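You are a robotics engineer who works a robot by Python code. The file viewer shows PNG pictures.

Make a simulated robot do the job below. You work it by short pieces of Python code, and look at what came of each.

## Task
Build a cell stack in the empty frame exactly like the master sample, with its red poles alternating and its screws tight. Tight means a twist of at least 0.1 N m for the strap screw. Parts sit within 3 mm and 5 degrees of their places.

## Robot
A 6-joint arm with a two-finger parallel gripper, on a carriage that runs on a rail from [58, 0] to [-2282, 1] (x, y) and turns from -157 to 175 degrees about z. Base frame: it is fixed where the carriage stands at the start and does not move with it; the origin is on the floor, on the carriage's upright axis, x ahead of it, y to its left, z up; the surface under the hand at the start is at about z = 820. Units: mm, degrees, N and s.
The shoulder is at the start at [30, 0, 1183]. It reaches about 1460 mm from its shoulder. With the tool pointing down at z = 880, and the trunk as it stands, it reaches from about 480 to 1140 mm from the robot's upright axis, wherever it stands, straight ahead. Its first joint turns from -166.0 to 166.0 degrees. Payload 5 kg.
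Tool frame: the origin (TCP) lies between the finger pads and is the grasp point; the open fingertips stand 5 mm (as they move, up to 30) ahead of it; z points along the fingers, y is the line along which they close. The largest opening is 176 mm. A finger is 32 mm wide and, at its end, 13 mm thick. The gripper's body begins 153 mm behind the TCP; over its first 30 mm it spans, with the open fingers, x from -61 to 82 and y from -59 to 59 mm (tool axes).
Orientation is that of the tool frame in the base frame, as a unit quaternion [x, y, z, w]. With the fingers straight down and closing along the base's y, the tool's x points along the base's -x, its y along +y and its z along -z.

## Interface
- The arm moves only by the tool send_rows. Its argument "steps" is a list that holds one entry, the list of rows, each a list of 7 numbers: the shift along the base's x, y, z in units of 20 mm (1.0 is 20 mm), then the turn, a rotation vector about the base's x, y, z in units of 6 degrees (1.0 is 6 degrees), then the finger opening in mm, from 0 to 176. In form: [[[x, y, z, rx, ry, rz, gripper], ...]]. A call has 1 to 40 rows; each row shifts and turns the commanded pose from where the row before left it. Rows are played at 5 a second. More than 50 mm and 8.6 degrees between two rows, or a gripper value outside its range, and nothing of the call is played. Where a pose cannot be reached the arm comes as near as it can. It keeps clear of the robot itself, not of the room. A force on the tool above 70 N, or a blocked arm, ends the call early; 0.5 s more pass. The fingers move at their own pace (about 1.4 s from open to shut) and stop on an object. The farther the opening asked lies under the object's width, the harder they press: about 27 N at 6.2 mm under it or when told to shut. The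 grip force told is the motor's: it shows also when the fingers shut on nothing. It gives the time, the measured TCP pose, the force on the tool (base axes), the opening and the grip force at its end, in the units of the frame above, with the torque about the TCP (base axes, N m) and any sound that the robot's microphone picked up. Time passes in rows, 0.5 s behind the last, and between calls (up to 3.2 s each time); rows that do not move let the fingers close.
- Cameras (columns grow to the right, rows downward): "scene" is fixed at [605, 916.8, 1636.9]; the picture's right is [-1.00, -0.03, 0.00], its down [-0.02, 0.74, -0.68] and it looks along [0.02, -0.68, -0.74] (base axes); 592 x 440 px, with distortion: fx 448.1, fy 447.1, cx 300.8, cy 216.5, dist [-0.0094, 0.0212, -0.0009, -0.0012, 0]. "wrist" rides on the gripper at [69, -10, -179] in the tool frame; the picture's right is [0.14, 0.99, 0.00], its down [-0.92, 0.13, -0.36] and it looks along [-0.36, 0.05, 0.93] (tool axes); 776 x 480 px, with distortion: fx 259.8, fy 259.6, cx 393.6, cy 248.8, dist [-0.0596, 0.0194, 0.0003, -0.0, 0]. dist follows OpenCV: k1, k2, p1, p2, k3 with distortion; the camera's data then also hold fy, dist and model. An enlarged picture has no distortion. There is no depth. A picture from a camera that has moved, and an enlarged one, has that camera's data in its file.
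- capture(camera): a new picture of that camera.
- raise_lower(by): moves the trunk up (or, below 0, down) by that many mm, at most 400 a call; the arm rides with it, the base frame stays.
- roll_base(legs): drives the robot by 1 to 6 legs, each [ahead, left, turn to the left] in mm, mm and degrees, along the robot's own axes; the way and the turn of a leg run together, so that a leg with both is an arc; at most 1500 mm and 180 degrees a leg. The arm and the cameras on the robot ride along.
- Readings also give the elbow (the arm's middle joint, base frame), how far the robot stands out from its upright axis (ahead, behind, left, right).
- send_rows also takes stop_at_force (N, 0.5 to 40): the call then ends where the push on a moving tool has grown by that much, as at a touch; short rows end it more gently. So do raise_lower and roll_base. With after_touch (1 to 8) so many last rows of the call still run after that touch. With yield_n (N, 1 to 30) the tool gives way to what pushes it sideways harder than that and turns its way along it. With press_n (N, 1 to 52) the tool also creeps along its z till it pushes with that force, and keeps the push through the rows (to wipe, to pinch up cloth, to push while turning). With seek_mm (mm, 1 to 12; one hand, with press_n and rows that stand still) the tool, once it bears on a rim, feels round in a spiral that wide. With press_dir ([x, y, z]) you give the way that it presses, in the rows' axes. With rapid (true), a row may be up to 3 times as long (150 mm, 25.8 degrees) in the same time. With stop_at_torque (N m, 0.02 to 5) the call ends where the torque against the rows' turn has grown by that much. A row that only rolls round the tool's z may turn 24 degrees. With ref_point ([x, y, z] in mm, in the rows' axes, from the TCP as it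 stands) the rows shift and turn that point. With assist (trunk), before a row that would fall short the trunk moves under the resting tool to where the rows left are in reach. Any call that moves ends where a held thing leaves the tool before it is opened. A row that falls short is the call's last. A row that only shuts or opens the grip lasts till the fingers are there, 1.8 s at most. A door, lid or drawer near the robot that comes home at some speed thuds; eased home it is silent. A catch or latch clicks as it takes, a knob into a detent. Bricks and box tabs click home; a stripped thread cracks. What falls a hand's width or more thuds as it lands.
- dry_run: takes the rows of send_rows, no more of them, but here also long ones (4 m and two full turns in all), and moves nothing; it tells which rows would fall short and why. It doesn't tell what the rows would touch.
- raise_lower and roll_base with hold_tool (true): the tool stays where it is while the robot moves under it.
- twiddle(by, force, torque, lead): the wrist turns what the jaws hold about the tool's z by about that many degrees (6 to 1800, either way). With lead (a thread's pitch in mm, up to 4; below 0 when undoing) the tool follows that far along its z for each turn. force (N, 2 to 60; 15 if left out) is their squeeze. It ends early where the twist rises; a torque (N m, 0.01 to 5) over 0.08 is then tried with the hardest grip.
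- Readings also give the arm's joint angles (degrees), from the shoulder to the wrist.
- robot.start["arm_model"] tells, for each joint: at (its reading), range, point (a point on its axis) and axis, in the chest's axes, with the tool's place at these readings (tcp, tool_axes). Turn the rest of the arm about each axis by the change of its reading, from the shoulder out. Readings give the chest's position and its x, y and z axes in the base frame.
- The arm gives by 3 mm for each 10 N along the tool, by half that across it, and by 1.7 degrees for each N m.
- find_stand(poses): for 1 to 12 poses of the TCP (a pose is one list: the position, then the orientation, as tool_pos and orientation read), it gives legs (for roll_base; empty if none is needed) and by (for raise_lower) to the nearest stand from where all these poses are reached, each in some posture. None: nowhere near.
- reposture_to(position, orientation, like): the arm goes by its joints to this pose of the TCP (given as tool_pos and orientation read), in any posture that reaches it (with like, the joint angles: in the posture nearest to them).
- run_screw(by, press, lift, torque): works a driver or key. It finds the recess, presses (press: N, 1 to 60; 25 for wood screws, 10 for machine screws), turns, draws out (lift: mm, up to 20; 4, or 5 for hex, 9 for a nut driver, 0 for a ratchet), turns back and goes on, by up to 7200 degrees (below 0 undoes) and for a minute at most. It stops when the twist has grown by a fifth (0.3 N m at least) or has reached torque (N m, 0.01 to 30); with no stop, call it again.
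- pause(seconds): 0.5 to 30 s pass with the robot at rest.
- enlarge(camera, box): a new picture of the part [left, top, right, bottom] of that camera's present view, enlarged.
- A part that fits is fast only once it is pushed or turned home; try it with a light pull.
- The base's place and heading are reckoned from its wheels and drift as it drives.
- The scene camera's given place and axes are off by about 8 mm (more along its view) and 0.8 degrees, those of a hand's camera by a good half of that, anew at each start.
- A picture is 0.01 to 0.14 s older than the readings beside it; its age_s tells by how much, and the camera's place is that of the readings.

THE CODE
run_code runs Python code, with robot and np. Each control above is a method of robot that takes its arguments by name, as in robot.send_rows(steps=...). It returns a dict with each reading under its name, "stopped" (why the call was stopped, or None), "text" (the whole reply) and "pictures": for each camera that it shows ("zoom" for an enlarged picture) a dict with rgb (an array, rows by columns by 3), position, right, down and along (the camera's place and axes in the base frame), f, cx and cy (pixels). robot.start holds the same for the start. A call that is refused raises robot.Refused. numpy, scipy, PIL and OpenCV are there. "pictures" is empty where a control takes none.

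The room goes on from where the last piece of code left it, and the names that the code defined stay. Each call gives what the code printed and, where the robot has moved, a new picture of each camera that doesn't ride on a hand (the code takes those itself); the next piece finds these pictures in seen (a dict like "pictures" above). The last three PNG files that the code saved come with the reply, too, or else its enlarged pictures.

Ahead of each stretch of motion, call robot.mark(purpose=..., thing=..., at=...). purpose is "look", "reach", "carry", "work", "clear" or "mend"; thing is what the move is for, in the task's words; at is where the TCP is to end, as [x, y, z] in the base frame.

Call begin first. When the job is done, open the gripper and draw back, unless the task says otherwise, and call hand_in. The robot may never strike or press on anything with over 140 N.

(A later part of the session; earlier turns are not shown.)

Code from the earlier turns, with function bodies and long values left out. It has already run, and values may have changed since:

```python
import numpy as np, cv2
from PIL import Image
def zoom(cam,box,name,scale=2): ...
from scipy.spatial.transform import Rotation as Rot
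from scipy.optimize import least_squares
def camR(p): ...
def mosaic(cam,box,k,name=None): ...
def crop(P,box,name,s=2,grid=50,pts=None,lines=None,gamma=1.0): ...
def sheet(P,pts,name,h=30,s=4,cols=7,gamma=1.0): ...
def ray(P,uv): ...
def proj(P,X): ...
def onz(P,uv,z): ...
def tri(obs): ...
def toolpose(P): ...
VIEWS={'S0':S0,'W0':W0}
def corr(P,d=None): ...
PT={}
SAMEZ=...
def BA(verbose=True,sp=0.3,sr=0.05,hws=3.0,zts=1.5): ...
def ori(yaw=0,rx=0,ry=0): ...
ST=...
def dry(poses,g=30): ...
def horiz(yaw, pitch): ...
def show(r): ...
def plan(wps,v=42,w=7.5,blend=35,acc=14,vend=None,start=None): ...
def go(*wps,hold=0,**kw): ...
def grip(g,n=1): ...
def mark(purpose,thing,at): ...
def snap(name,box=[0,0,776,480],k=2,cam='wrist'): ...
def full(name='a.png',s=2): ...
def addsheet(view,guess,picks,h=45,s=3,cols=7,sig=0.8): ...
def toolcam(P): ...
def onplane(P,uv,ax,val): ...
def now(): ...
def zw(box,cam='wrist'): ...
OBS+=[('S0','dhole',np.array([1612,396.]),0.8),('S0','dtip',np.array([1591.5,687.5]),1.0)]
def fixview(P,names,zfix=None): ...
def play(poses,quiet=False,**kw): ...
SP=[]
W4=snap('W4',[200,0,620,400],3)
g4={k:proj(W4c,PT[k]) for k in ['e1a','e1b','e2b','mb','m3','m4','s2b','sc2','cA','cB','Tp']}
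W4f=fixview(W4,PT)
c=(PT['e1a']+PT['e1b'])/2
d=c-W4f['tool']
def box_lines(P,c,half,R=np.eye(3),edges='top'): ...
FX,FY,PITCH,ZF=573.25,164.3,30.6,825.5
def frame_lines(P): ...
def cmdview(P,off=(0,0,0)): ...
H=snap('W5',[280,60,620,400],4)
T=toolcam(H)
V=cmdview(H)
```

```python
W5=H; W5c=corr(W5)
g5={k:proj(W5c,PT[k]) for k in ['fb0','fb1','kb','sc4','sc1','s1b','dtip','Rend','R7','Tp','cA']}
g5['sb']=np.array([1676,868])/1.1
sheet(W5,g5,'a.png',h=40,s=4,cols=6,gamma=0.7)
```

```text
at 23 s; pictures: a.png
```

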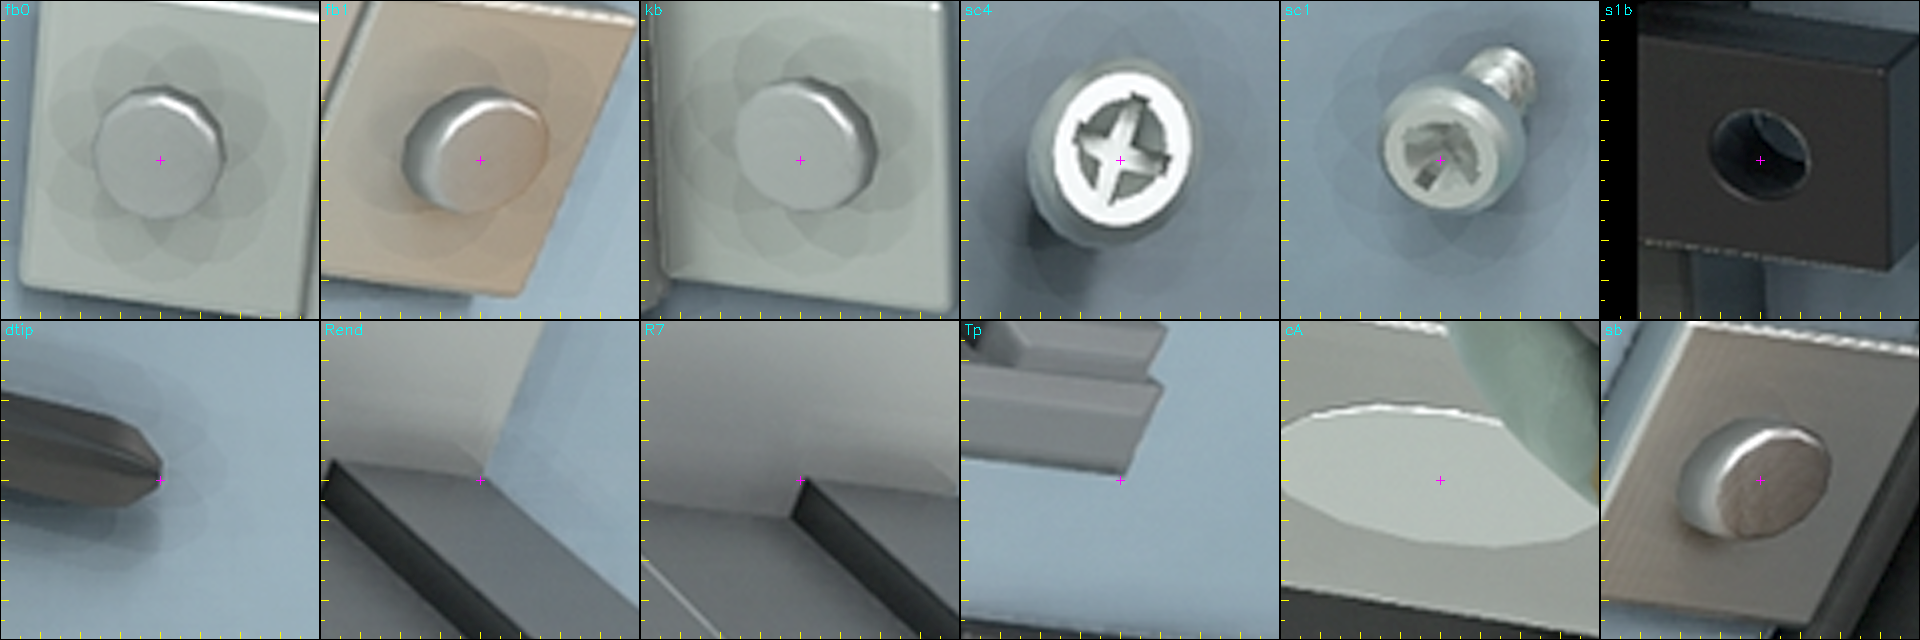

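```python
addsheet('W5',g5,dict(fb0=(157,157),fb1=(492,152),kb=(799,148),sc4=(1122,149),sc1=(1441,159),s1b=(1759,155),dtip=(162,473),Rend=(483,475),R7=(806,476),Tp=(1126,475),sb=(1773,483)),h=40,s=4,cols=6)
OBS.append(('W0','sb',np.array([2034,196.]),1.0)); SAMEZ[0].append('sb')
x=BA(verbose=False,sp=0.7,sr=0.1)
for k in ['L0','L7','R7','R6a','R2a','R3a','R3b','fb0','fb1','Tp']: print(k,PT[k])
V=fixview(W5,PT); print('true',V['tool'],'cmd',ST['p'],(Rot.from_matrix(V['toolR'])*ST['R'].inv()).as_rotvec(degrees=True))
for sx in(-1,1): print(V['tool']+V['toolR']@np.array([sx*77.9,0,3.6+89.2]))
```

```text
rms 0.4409303450383141 scene [-6.65 -4.16 -9.02  0.85 -0.17 -0.4 ] [1.31 1.47 2.18 0.05 0.06 0.06] 
wrist [ 0.7  -3.22 16.62 -0.21 -0.07  0.06] [0.26 0.6  1.61 0.06 0.07 0.05] pad [15.88 88.17  4.16 40.35 89.84 -0.02]
W0 [ 0.81 -0.37  0.07 -0.05 -0.01  0.03]
W1 [-0.5  -0.06  0.13 -0.06  0.03 -0.08]
W2 [-0.55  0.17 -0.1   0.01  0.02  0.05]
W3 [ 0.29  0.02  0.27 -0.   -0.05  0.04]
W4 [-0.42  0.33 -0.23  0.    0.03 -0.01]
W5 [ 0.32 -0.09 -0.2   0.   -0.01 -0.01]
L0 [498.01  49.91 825.34]
L7 [498.09 278.54 825.34]
R7 [648.07 278.54 825.35]
R6a [647.93 253.79 825.35]
R2a [648.17 131.65 825.35]
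R3a [648.08 162.32 825.35]
R3b [648.16 135.74 825.35]
fb0 [573.23  24.57 827.52]
fb1 [573.17 304.79 827.43]
Tp [660.06 292.38 868.4 ]
true [574.28  62.58 977.43] cmd [573.25  62.   976.  ] [-0.07 -0.1  -0.02]
[652.34  62.45 884.77]
[496.54  62.5  884.49]
at 23 s; pictures: none, as the robot has not moved
```

```python
FX,FY,PITCH,ZF=573.1,164.25,30.6,825.35
ST['p']=ST['p']+np.array([0.8,0.6,1.0]); ST['R']=Rot.from_rotvec(np.radians([-0.08,-0.13,0]))*ST['R']
r=go(((FX-0.2,62.0,966),ori(0)),((FX-0.2,62.0,945),),((FX-0.2,60.7,930),),((FX-0.2,60.7,916),),v=10,blend=4,stop_at_force=9); now()
print(ST['p'])
H=snap('W6',[280,60,520,400],4); T=toolcam(H); V=cmdview(H)
crop(H,[0,0,H['rgb'].shape[1],H['rgb'].shape[0]],'a.png',s=1.,grid=50,lines=box_lines(T,(0,0,3.6),(77.9,10,0))+frame_lines(V),pts=[proj(V,PT[k]) for k in ('fb0','fb1','sc2','sc4','sc1')],gamma=0.75)
```

```text
STOPPED: stopped in row 7: the force on the tool changed by as much as was asked; the commanded pose now lies on the row's line, as far along as the tool got
t 26.1 pos [573.3, 61.0, 917.0] err [0.4 0.3 0. ] rot [-0.11 -0.34  0.  ] F [0.7, 0.0, -6.3] T [0.03, -0.02, 0.01] w 19.8 gf 21.2 stop stopped in row 7: the force on the tool changed by as much as was asked; the commanded pose now lies on the row's line, as far along as the tool got {}
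rest pose [572.36  62.62 918.64] err [-0.54  1.92  1.64] rot [-0.07 -0.26  0.03]
[572.9  60.7 917. ]
at 26 s; pictures: scene, a.png
```

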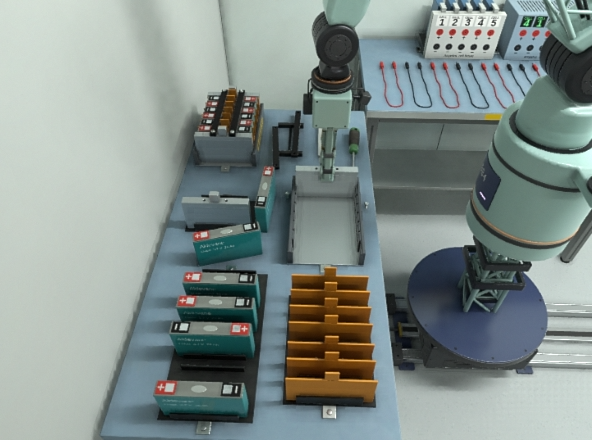

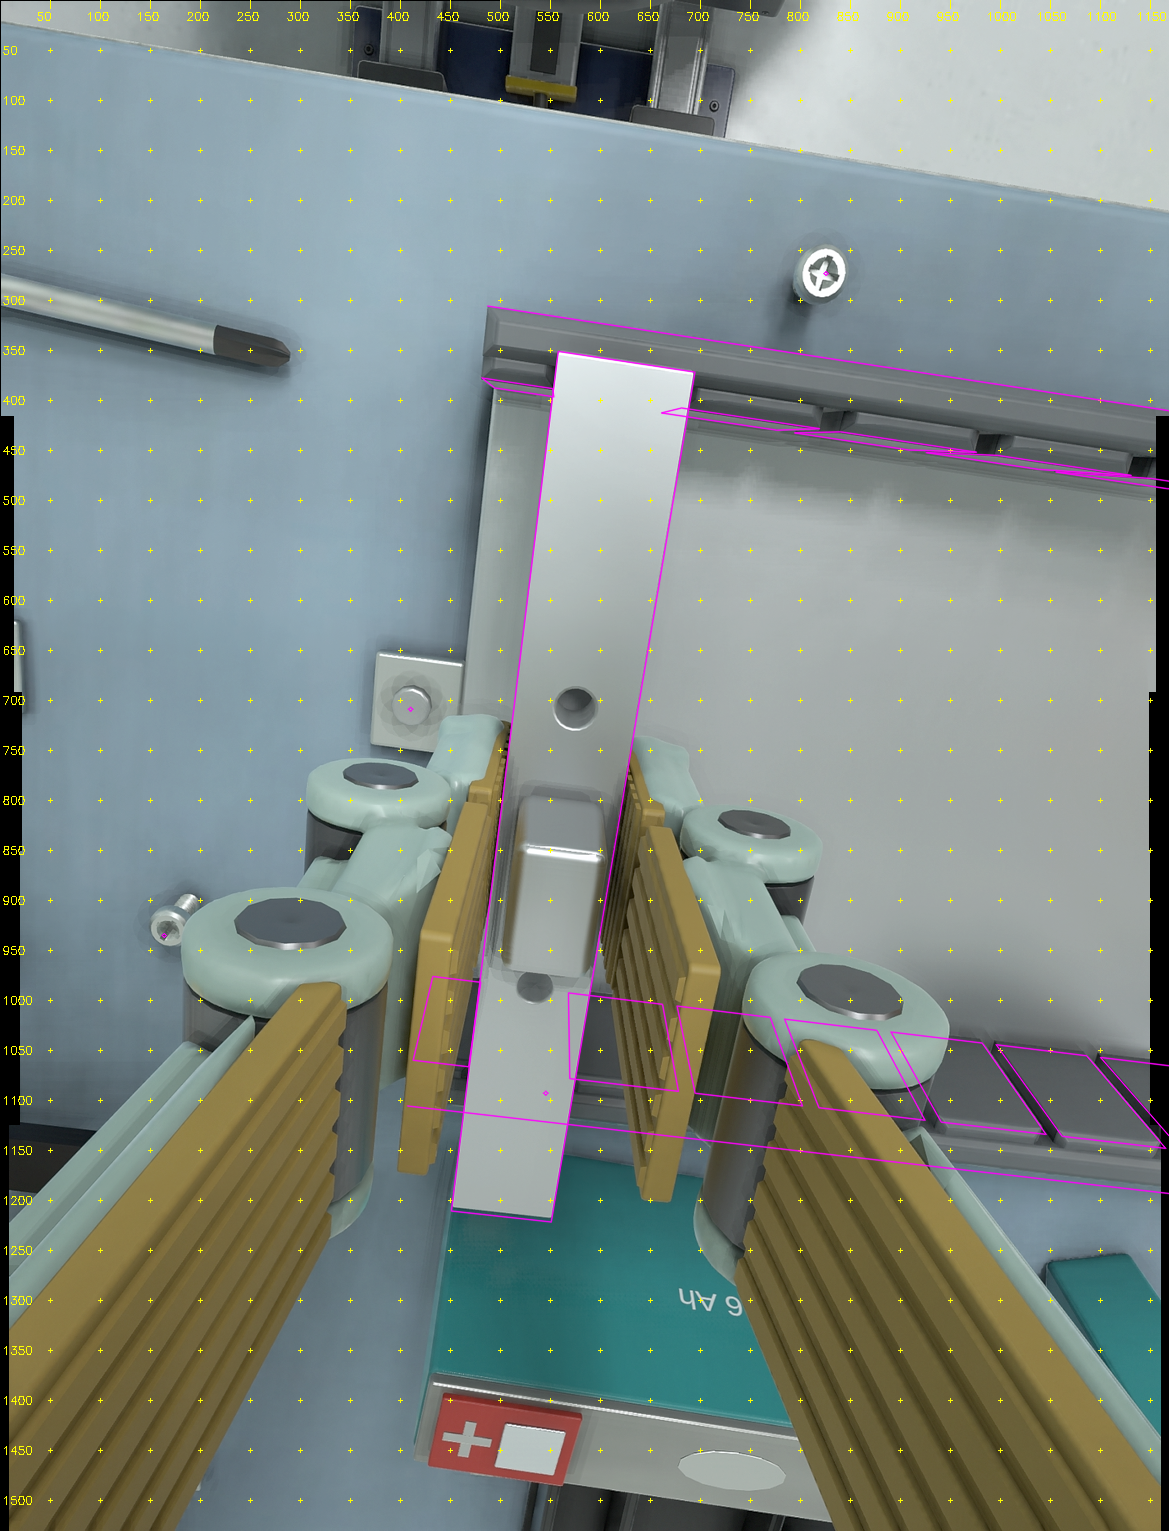

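```python
ST['p']=np.array([572.9,60.7,917.8])
p=ST['p']-[0,0,1.2]
r=play([(p,ST['R'],8),(p,ST['R'],8)])
mark('clear','first end plate',(573,60.7,985))
grip(30,1)
mark('reach','first spacer',(568.2,386.5,955))
r=go(((573,60.7,995),None,30),((568.2,386.4,995),None,16),((568.2,386.4,975),),hold=1,blend=25); now()
H=snap('W7',[280,60,520,400],4); T=toolcam(H); V=cmdview(H)
L=[]
for s in SP: L+=box_lines(V,s['tab'],(12,1.5,0))
crop(H,[0,0,H['rgb'].shape[1],H['rgb'].shape[0]],'a.png',s=1.,grid=50,lines=L+frame_lines(V),pts=[proj(V,PT[k]) for k in ('fb1','sb')],gamma=0.75)
```

```text
t 26.6 pos [573.3, 60.9, 917.0] err [0.4 0.2 0.4] rot [-0.11 -0.34  0.  ] F [-0.5, 0.9, -2.8] T [0.15, -0.1, 0.07] w 19.8 gf 21.8 stop None {}
t 27.5 pos [573.3, 60.9, 916.7] err [0.4 0.2 0.1] rot [-0.11 -0.23  0.  ] F [0.2, 0.7, -0.1] T [-0.01, -0.04, 0.03] w 29.7 gf 0.1 stop None {}
t 30.5 pos [567.0, 384.9, 974.8] err [-1.2 -1.5 -0.2] rot [-0.34  0.   -0.11] F [0.5, -0.2, 0.2] T [0.0, -0.02, 0.0] w 15.5 gf 0.1 stop None {}
rest pose [568.04 385.31 974.67] err [-0.16 -1.09 -0.33] rot [-0.36  0.01 -0.05]
at 31 s; pictures: scene, a.png
```

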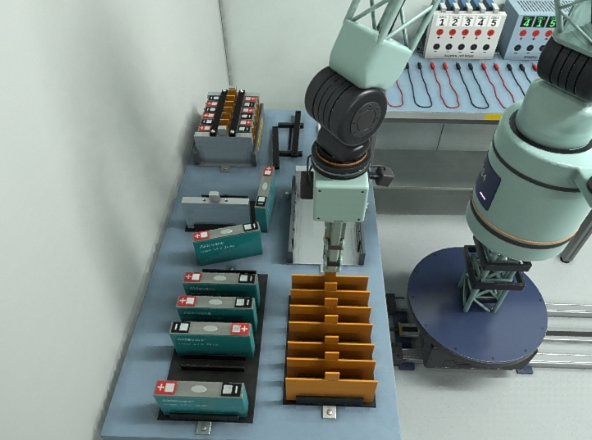

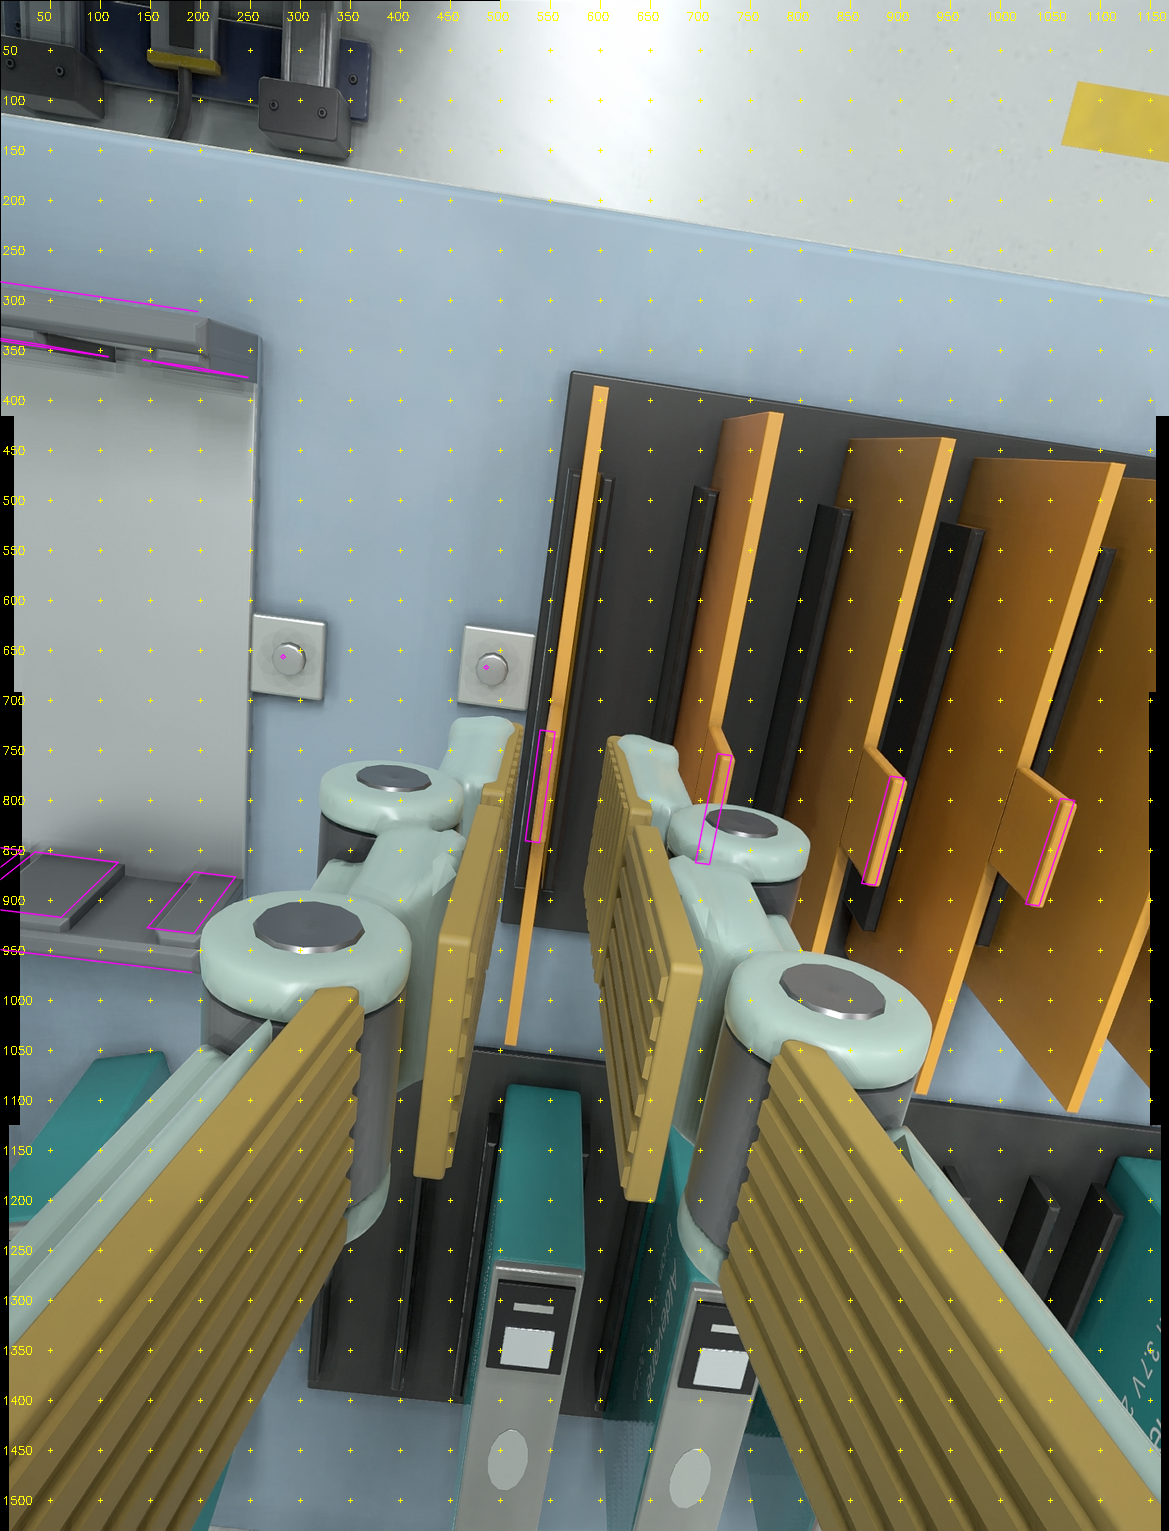

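```python
r=go(((568.4,387.2,955.8),),v=20,vend=6)
r=grip(0,2); now()
mark('carry','first spacer',(FX,73,968))
r=go(((568.4,387.2,1085),),((FX,73.0,1085),),((FX,73.0,1055),),hold=2,blend=20); now()
H=snap('W8',[280,60,620,400],4); T=toolcam(H); V=corr(H)
def spacer_lines(T,ztab):
    return box_lines(T,(0,0,ztab),(12,1.5,0))+box_lines(T,(0,0,ztab+25.7+42),(77.9,1.5,42),edges='all')
crop(H,[0,0,H['rgb'].shape[1],H['rgb'].shape[0]],'a.png',s=1.,grid=50,lines=frame_lines(V),pts=[proj(V,PT[k]) for k in ('fb0','fb1','sc2','sc4','sc1')],gamma=0.75)
a=crop(H,[540,330,700,760],None,s=3,grid=20); b=crop(H,[540,330,700,760],None,s=3,grid=0,lines=spacer_lines(T,21.3))
c=crop(H,[470,760,630,1190],None,s=3,grid=20); d=crop(H,[470,760,630,1190],None,s=3,grid=0,lines=spacer_lines(T,21.3))
Image.fromarray(np.hstack([a,b,c,d])).save('b.png')
```

```text
t 31.5 pos [567.1, 388.3, 954.9] err [-1.3  1.1 -0.9] rot [-0.11 -0.11  0.  ] F [-0.5, -1.5, -0.2] T [0.02, -0.05, -0.02] w 15.5 gf 0.1 stop None {}
t 32.5 pos [567.0, 388.3, 954.9] err [-1.4  1.1 -0.9] rot [ 0.   -0.11  0.  ] F [0.3, 0.2, -0.3] T [0.02, -0.03, 0.02] w 2.9 gf 21.2 stop None {}
rest pose [567.69 387.06 957.68] err [-0.71 -0.14  1.88] rot [-0.04 -0.04 -0.02]
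STOPPED: stopped in row 8: the held thing left the tool; the commanded pose is now the measured one
command taken from the reading
t 34.5 pos [568.2, 321.1, 1085.3] err [0. 0. 0.] rot [0. 0. 0.] F [-0.1, -1.8, -0.2] T [0.28, -0.01, 0.01] w 0.0 gf 20.5 stop stopped in row 8: the held thing left the tool; the commanded pose is now the measured one {'heard': 'thud'}
rest pose [ 567.92  317.67 1088.51] err [-0.28 -3.43  3.21] rot [ 0.36 -0.07  0.02]
at 35 s; pictures: scene, a.png, b.png
```

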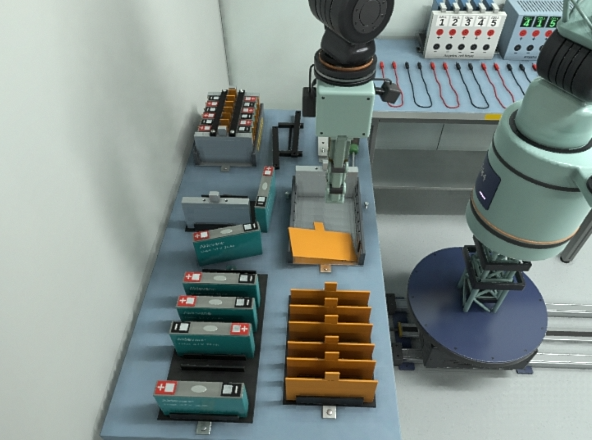

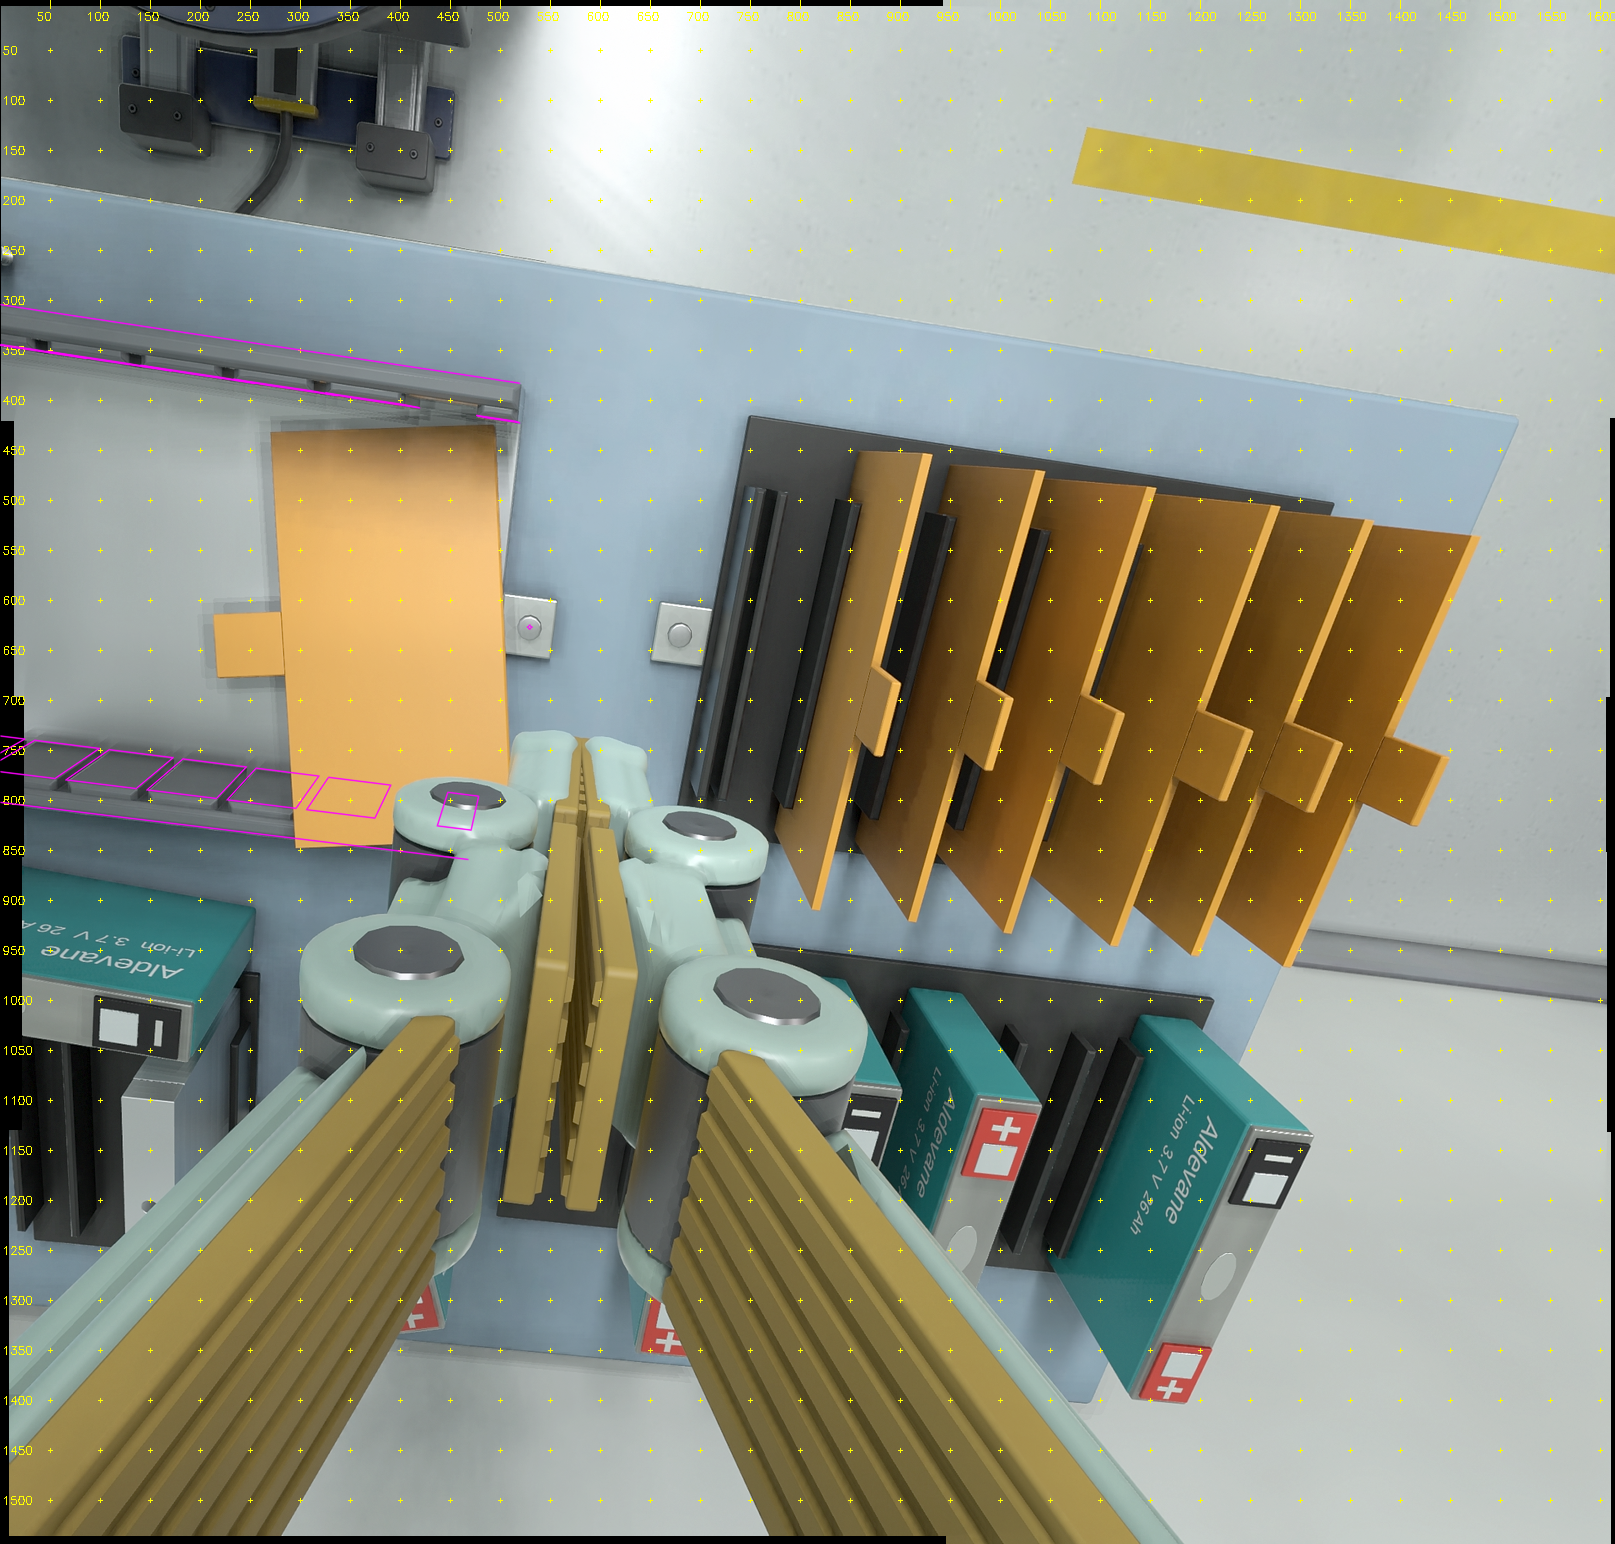

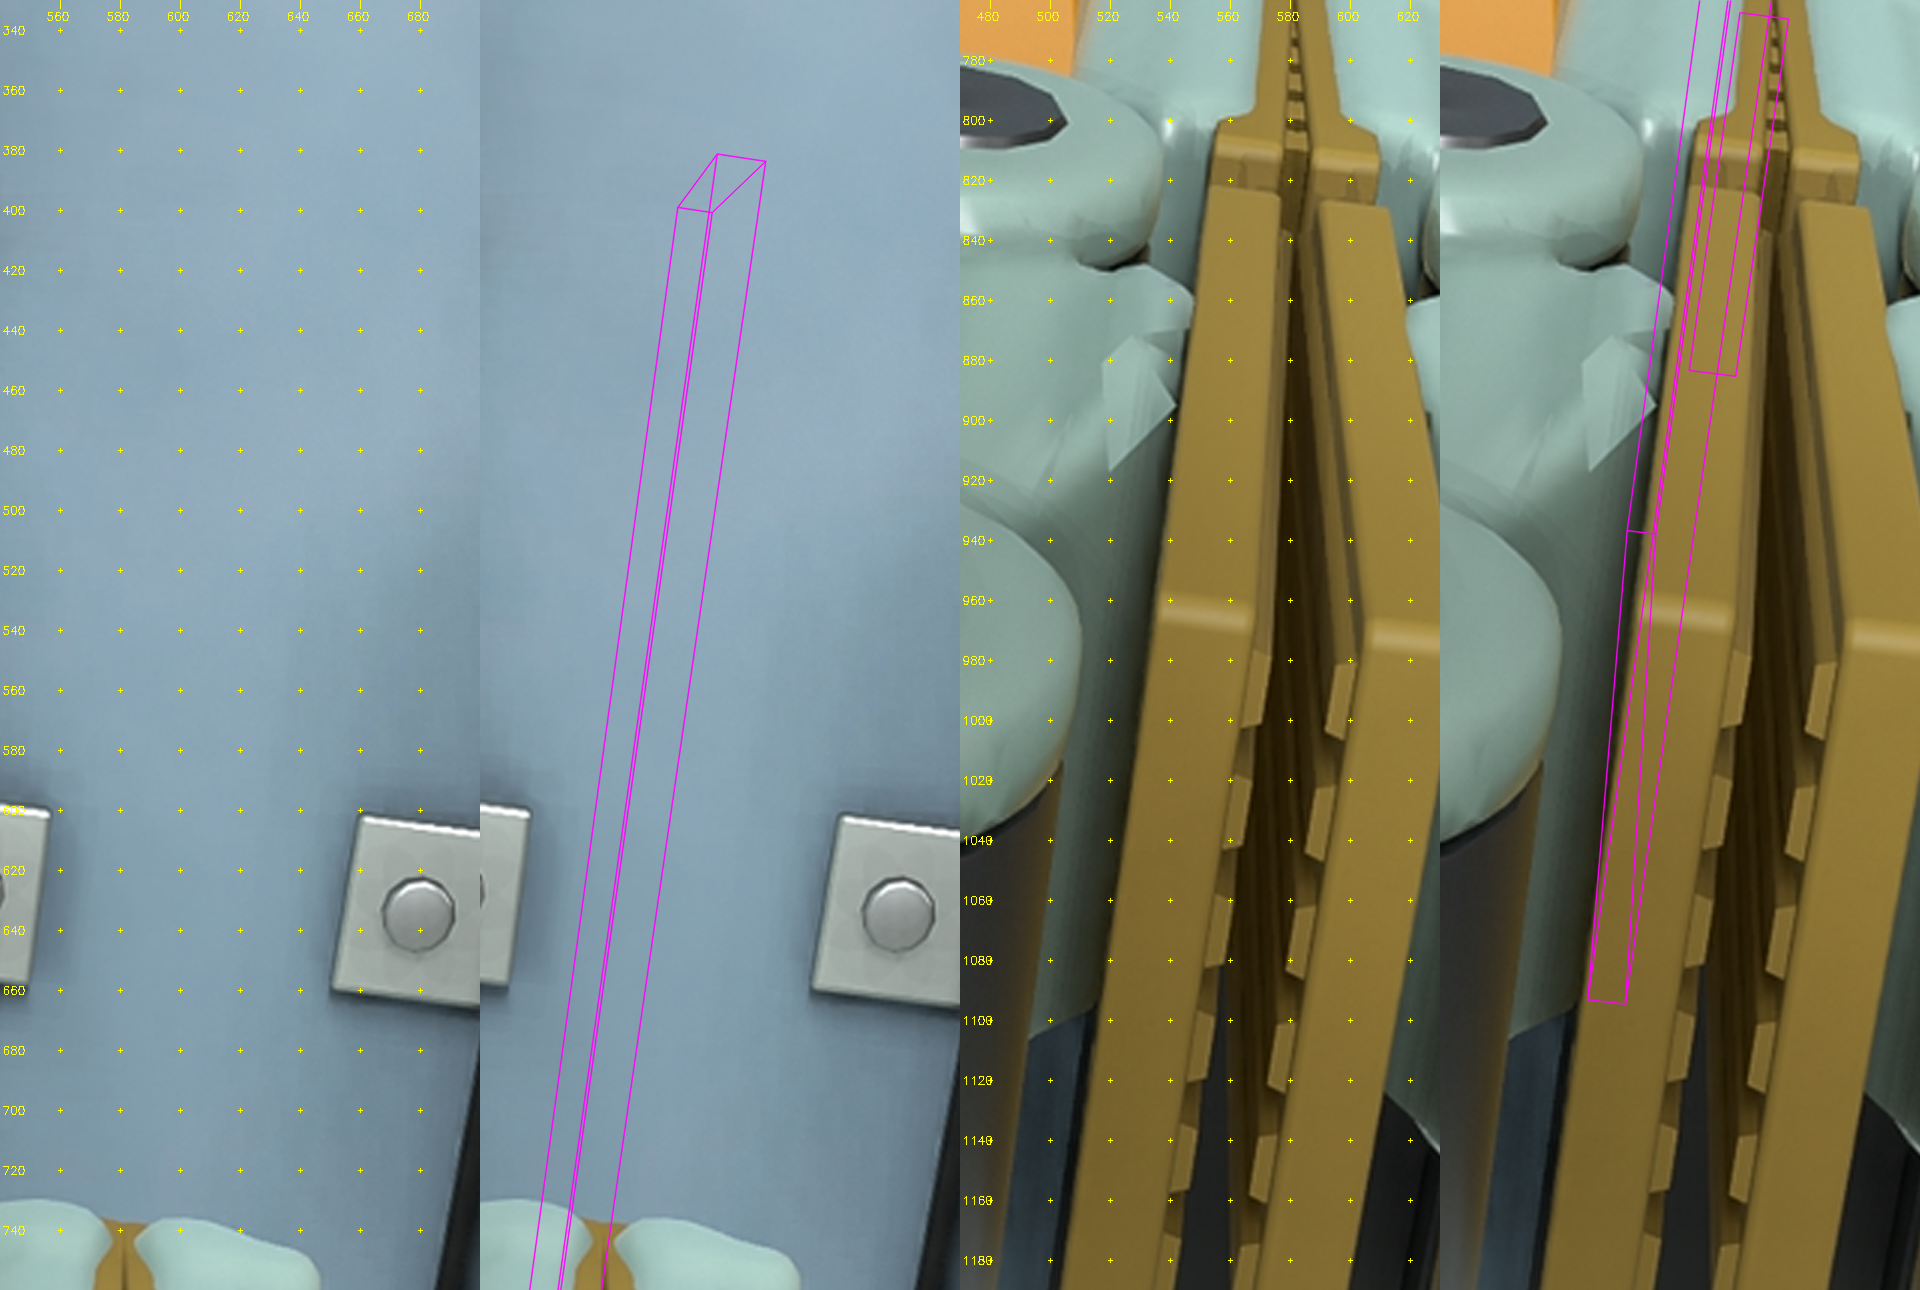

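```python
S2=mosaic('scene',[275,150,380,280],6); VIEWS['S2']=S2; print(S2['cx'],S2['cy'],S2['rgb'].shape)
crop(S2,[0,0,S2['rgb'].shape[1],S2['rgb'].shape[0]],'a.png',s=1.8,grid=20)
crop(H,[180,380,560,880],'b.png',s=3,grid=20)
```

```text
233.0 449.0 (880, 787, 3)
at 35 s; pictures: a.png, b.png
```

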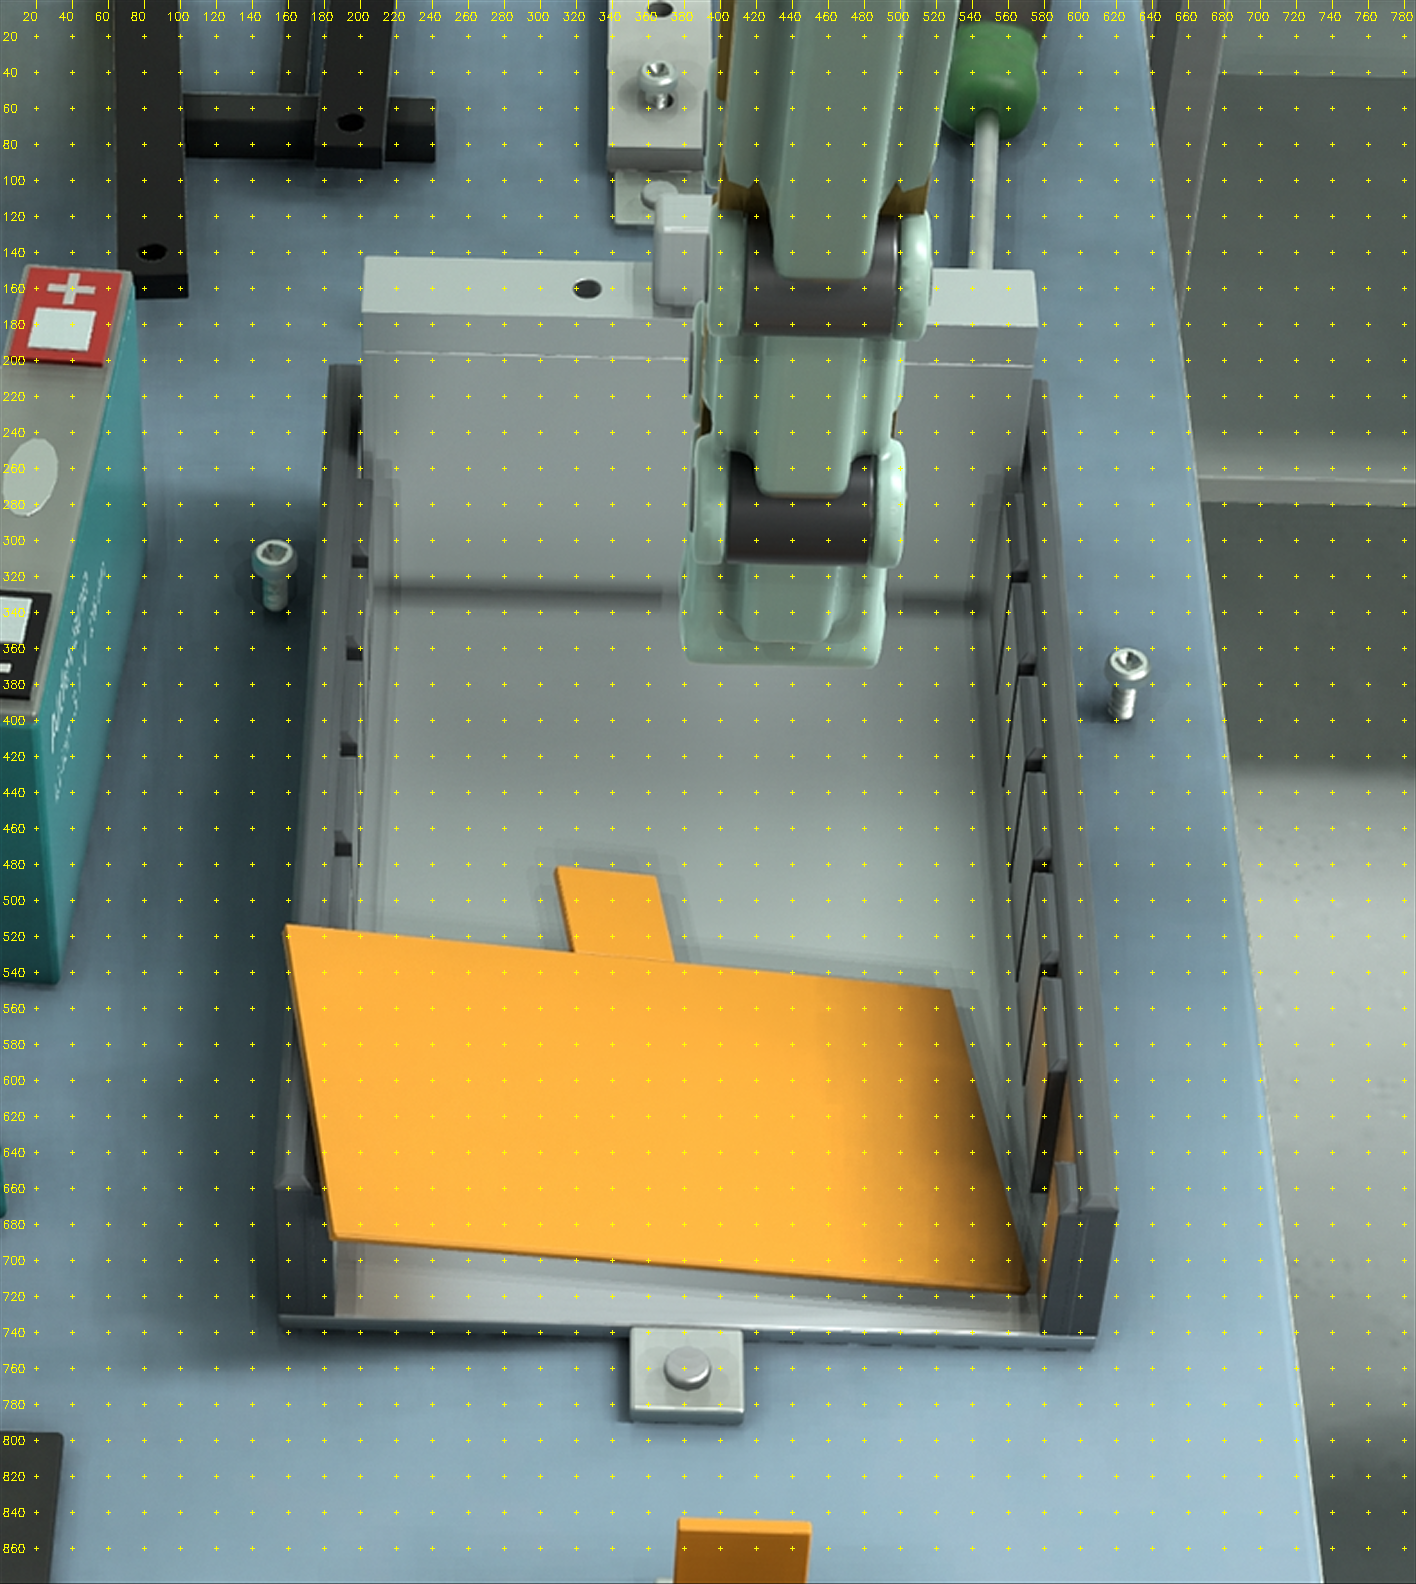

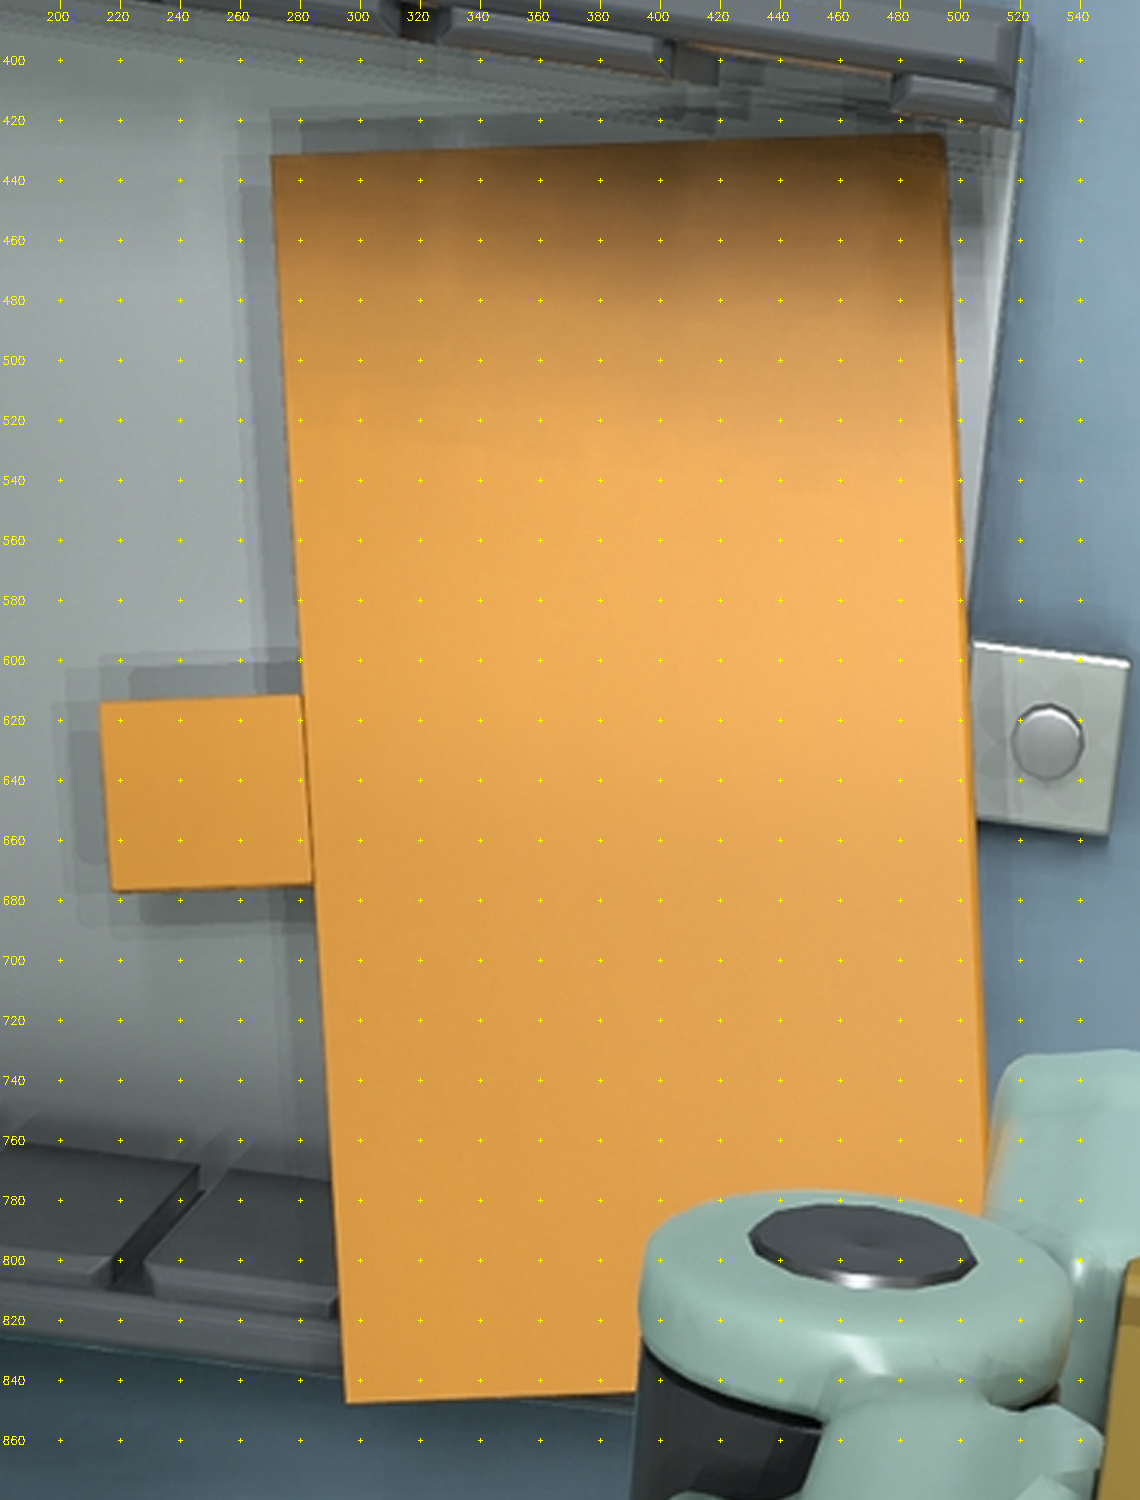

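```python
S2c=corr(S2); OBS.append(('W8','fb1',np.array([529,627.5]),0.8)); OBS.append(('W8','sb',np.array([679.5,635.]),0.8)); V8=fixview(VIEWS['W8'],PT); print(V8['tool'])
hw,hh,tw,th=77.9,84.0,12.0,25.7
def fitpose(obs,x0,free=None):
    def res(x):
        R=Rot.from_rotvec(x[3:6]).as_matrix()
        return np.ravel([proj(P,x[:3]+R@np.array(m,float))-uv for P,m,uv in obs])
    s=least_squares(res,x0); print('res',np.round(s.fun,1)); return s.x[:3],Rot.from_rotvec(s.x[3:6])
# plate frame: origin shoulder centre mid-plane; a = long axis (to +x), b = along the tab, c = a x b
Rg=Rot.from_matrix(np.array([[1,0,0],[0,-1,0],[0,0,-1]]).T)
u=-1.5
obs=[(S2c,(hw,0,u),(159,513.5)),(S2c,(-hw,0,u),(528.5,550.5)),(S2c,(hw,-hh,u),(185.5,686)),(S2c,(-hw,-hh,u),(571.5,716)),(S2c,(tw,th,u),(309,481)),(S2c,(-tw,th,u),(363.5,486)),
(V8,(-hw,0,u),(270,432)),(V8,(-hw,-hh,u),(494,424)),(V8,(hw,0,u),(295.5,847)),(V8,(-tw,th,u),(213,614.5)),(V8,(tw,th,u),(217,676.5)),(V8,(-tw,0,u),(280,611.5)),(V8,(tw,0,u),(284,674))]
po,pR=fitpose(obs,np.r_[590,210,850,Rg.as_rotvec()])
print(po,pR.as_matrix())
for m in [(hw,0,0),(-hw,0,0),(hw,-hh,0),(-hw,-hh,0),(tw,th,0),(-tw,th,0)]: print(m,po+pR.apply(m))
print('EP1 now',onz(S2c,(326.5,160),914.55),onz(S2c,(202,142.5),914.55),onz(S2c,(576,181),914.55))
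```

```text
[ 567.73  317.61 1088.36]
res [-0.2  0.1 -0.9 -0.1  0.  -0.1  1.6  0.8 -0.2  0.2  1.3  1.1 -0.9 -0.3  0.5  0.3 -0.4  0.7 -1.  -0.9 -0.6  1.2  0.3 -0.4  0.3  1.2]
[587.78 212.85 851.42] [[ 0.94  0.17  0.29]
 [ 0.17 -0.99  0.03]
 [ 0.29  0.02 -0.96]]
(77.9, 0, 0) [661.23 225.72 873.93]
(-77.9, 0, 0) [514.32 199.98 828.9 ]
(77.9, -84.0, 0) [647.23 308.53 872.26]
(-77.9, -84.0, 0) [500.32 282.79 827.24]
(12.0, 25.7, 0) [603.37 189.49 855.4 ]
(-12.0, 25.7, 0) [580.74 185.53 848.46]
EP1 now [598.59  60.04 914.55] [650.97  50.62 914.55] [495.2   69.71 914.55]
at 35 s; pictures: none, as the robot has not moved
```

```python
def regrasp(th_deg,bl,cl,po,pR):
    t=np.radians(th_deg); a,b,c=pR.as_matrix().T
    z=np.cos(t)*c-np.sin(t)*b; x=-np.sin(t)*c-np.cos(t)*b; R=Rot.from_matrix(np.array([x,a,z]).T)
    low=po+bl*b+cl*c; return low-R.apply([-15.9,0,28.4]),R
def hand_boxes(w):
    return [((0,0,8),(17,w/2+14,21)),((0,0,-45),(19,w/2+28,35)),((0,0,-116),(19,max(w/2+28,45),37)),((10.5,0,-168),(71.5,59,15)),((10,0,-260),(80,70,78)),((75,-10,-180),(30,30,30))]
def clearance(p,R,w,pts):
    L=R.inv().apply(np.array(pts)-p); out=[]
    for c,h in hand_boxes(w): out.append(np.linalg.norm(np.maximum(np.abs(L-c)-h,0),axis=1).min())
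    return np.array(out)
def boxpts(lo,hi,n=9):
    g=[np.linspace(lo[i],hi[i],n) for i in range(3)]; return np.array(np.meshgrid(*g)).reshape(3,-1).T
obst={'EP':boxpts((495,50,825),(651,70.5,914.6),25),'knob':boxpts((562,53,914),(584,67.5,938)),'wallL':boxpts((486,36,820),(498,292,870),25),'wallR':boxpts((648,36,820),(660,292,870),25)}
for th_ in (40,45):
    bl=2.5+16.5/np.tan(np.radians(th_)); p,R=regrasp(th_,bl,15,po,pR); print(th_,p,R.apply([0,0,1]))
    for k,o in obst.items(): print(k,clearance(p,R,32,o))
    print('low corner z',[(p+R.apply([-16,s,28.4]))[2] for s in(-29,-16)])
pg,Rg=regrasp(42,2.5+16.5/np.tan(np.radians(42)),15,po,pR)
print(dry([(pg+[0,0,120],Rg),(pg,Rg),(pg+[0,0,100],Rg),((573,200,1050),ori(-90)),((573,100,1020),ori(-90,rx=-48)),((573,90,935),ori(-90,rx=-48))]))
print(ori(-90,rx=-48).apply([0,0,1]))
```

```text
40 [587.59 184.51 868.23] [ 0.11  0.66 -0.75]
EP [88.06 40.33 22.9  24.05 51.42 91.28]
knob [106.28  46.35  17.28  11.74  40.74  83.3 ]
wallL [ 55.31  41.24  54.95  68.99  83.2  127.28]
wallR [ 23.51  16.12  62.59  89.65 106.7  160.32]
low corner z [np.float64(829.0594498242081), np.float64(832.816500512189)]
45 [587.71 184.92 867.59] [ 0.09  0.72 -0.69]
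EP [88.7  36.94 12.98 19.05 46.96 80.89]
knob [108.02  44.1    5.48   7.45  36.45  71.05]
wallL [ 55.55  41.53  53.71  62.32  76.16 122.  ]
wallR [ 24.25  14.53  55.77  75.95  92.37 153.14]
low corner z [np.float64(828.9904042179338), np.float64(832.7474549059148)]
every row is in reach
[ 0.   -0.74 -0.67]
at 35 s; pictures: scene
```

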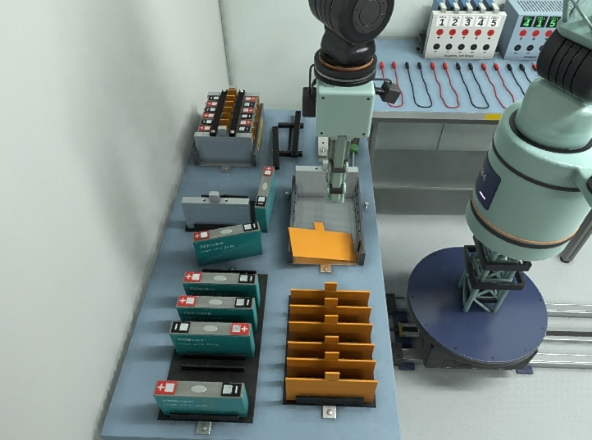

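```python
ST['p']=V8['tool'].copy(); ST['R']=Rot.from_matrix(V8['toolR'])
pg,Rg=regrasp(40,22.2,15,po,pR); cN=pR.apply([0,0,1])
mark('mend','fallen spacer',pg)
r=go((pg+[-10,10,110],Rg,33),(pg-30*cN,),hold=2,vend=8); now()
H=snap('W9',[200,30,600,330],4); T=toolcam(H); V=corr(H)
def plate_lines(P,o,R,u=-1.5):
    M=[(hw,0),(tw,0),(tw,th),(-tw,th),(-tw,0),(-hw,0),(-hw,-hh),(hw,-hh)]
    U=proj(P,[o+R.apply([a,b,u]) for a,b in M]); return [(U[i],U[(i+1)%8]) for i in range(8)]
crop(H,[0,0,H['rgb'].shape[1],H['rgb'].shape[0]],'a.png',s=1.,grid=50,lines=plate_lines(V,po,pR),pts=[proj(V,PT[k]) for k in ('fb1','sb')],gamma=0.8)
```

```text
t 38.6 pos [579.1, 186.7, 894.7] err [ 0.15  3.11 -2.24] rot [-0.01 -0.02  0.02] F [-0.1, 0.1, 0.5] T [0.02, 0.02, 0.01] w 32.8 gf 0.1 stop None {}
rest pose [578.58 184.56 894.9 ] err [-0.37  0.97 -2.04] rot [0.09 0.09 0.  ]
at 39 s; pictures: scene, a.png
```

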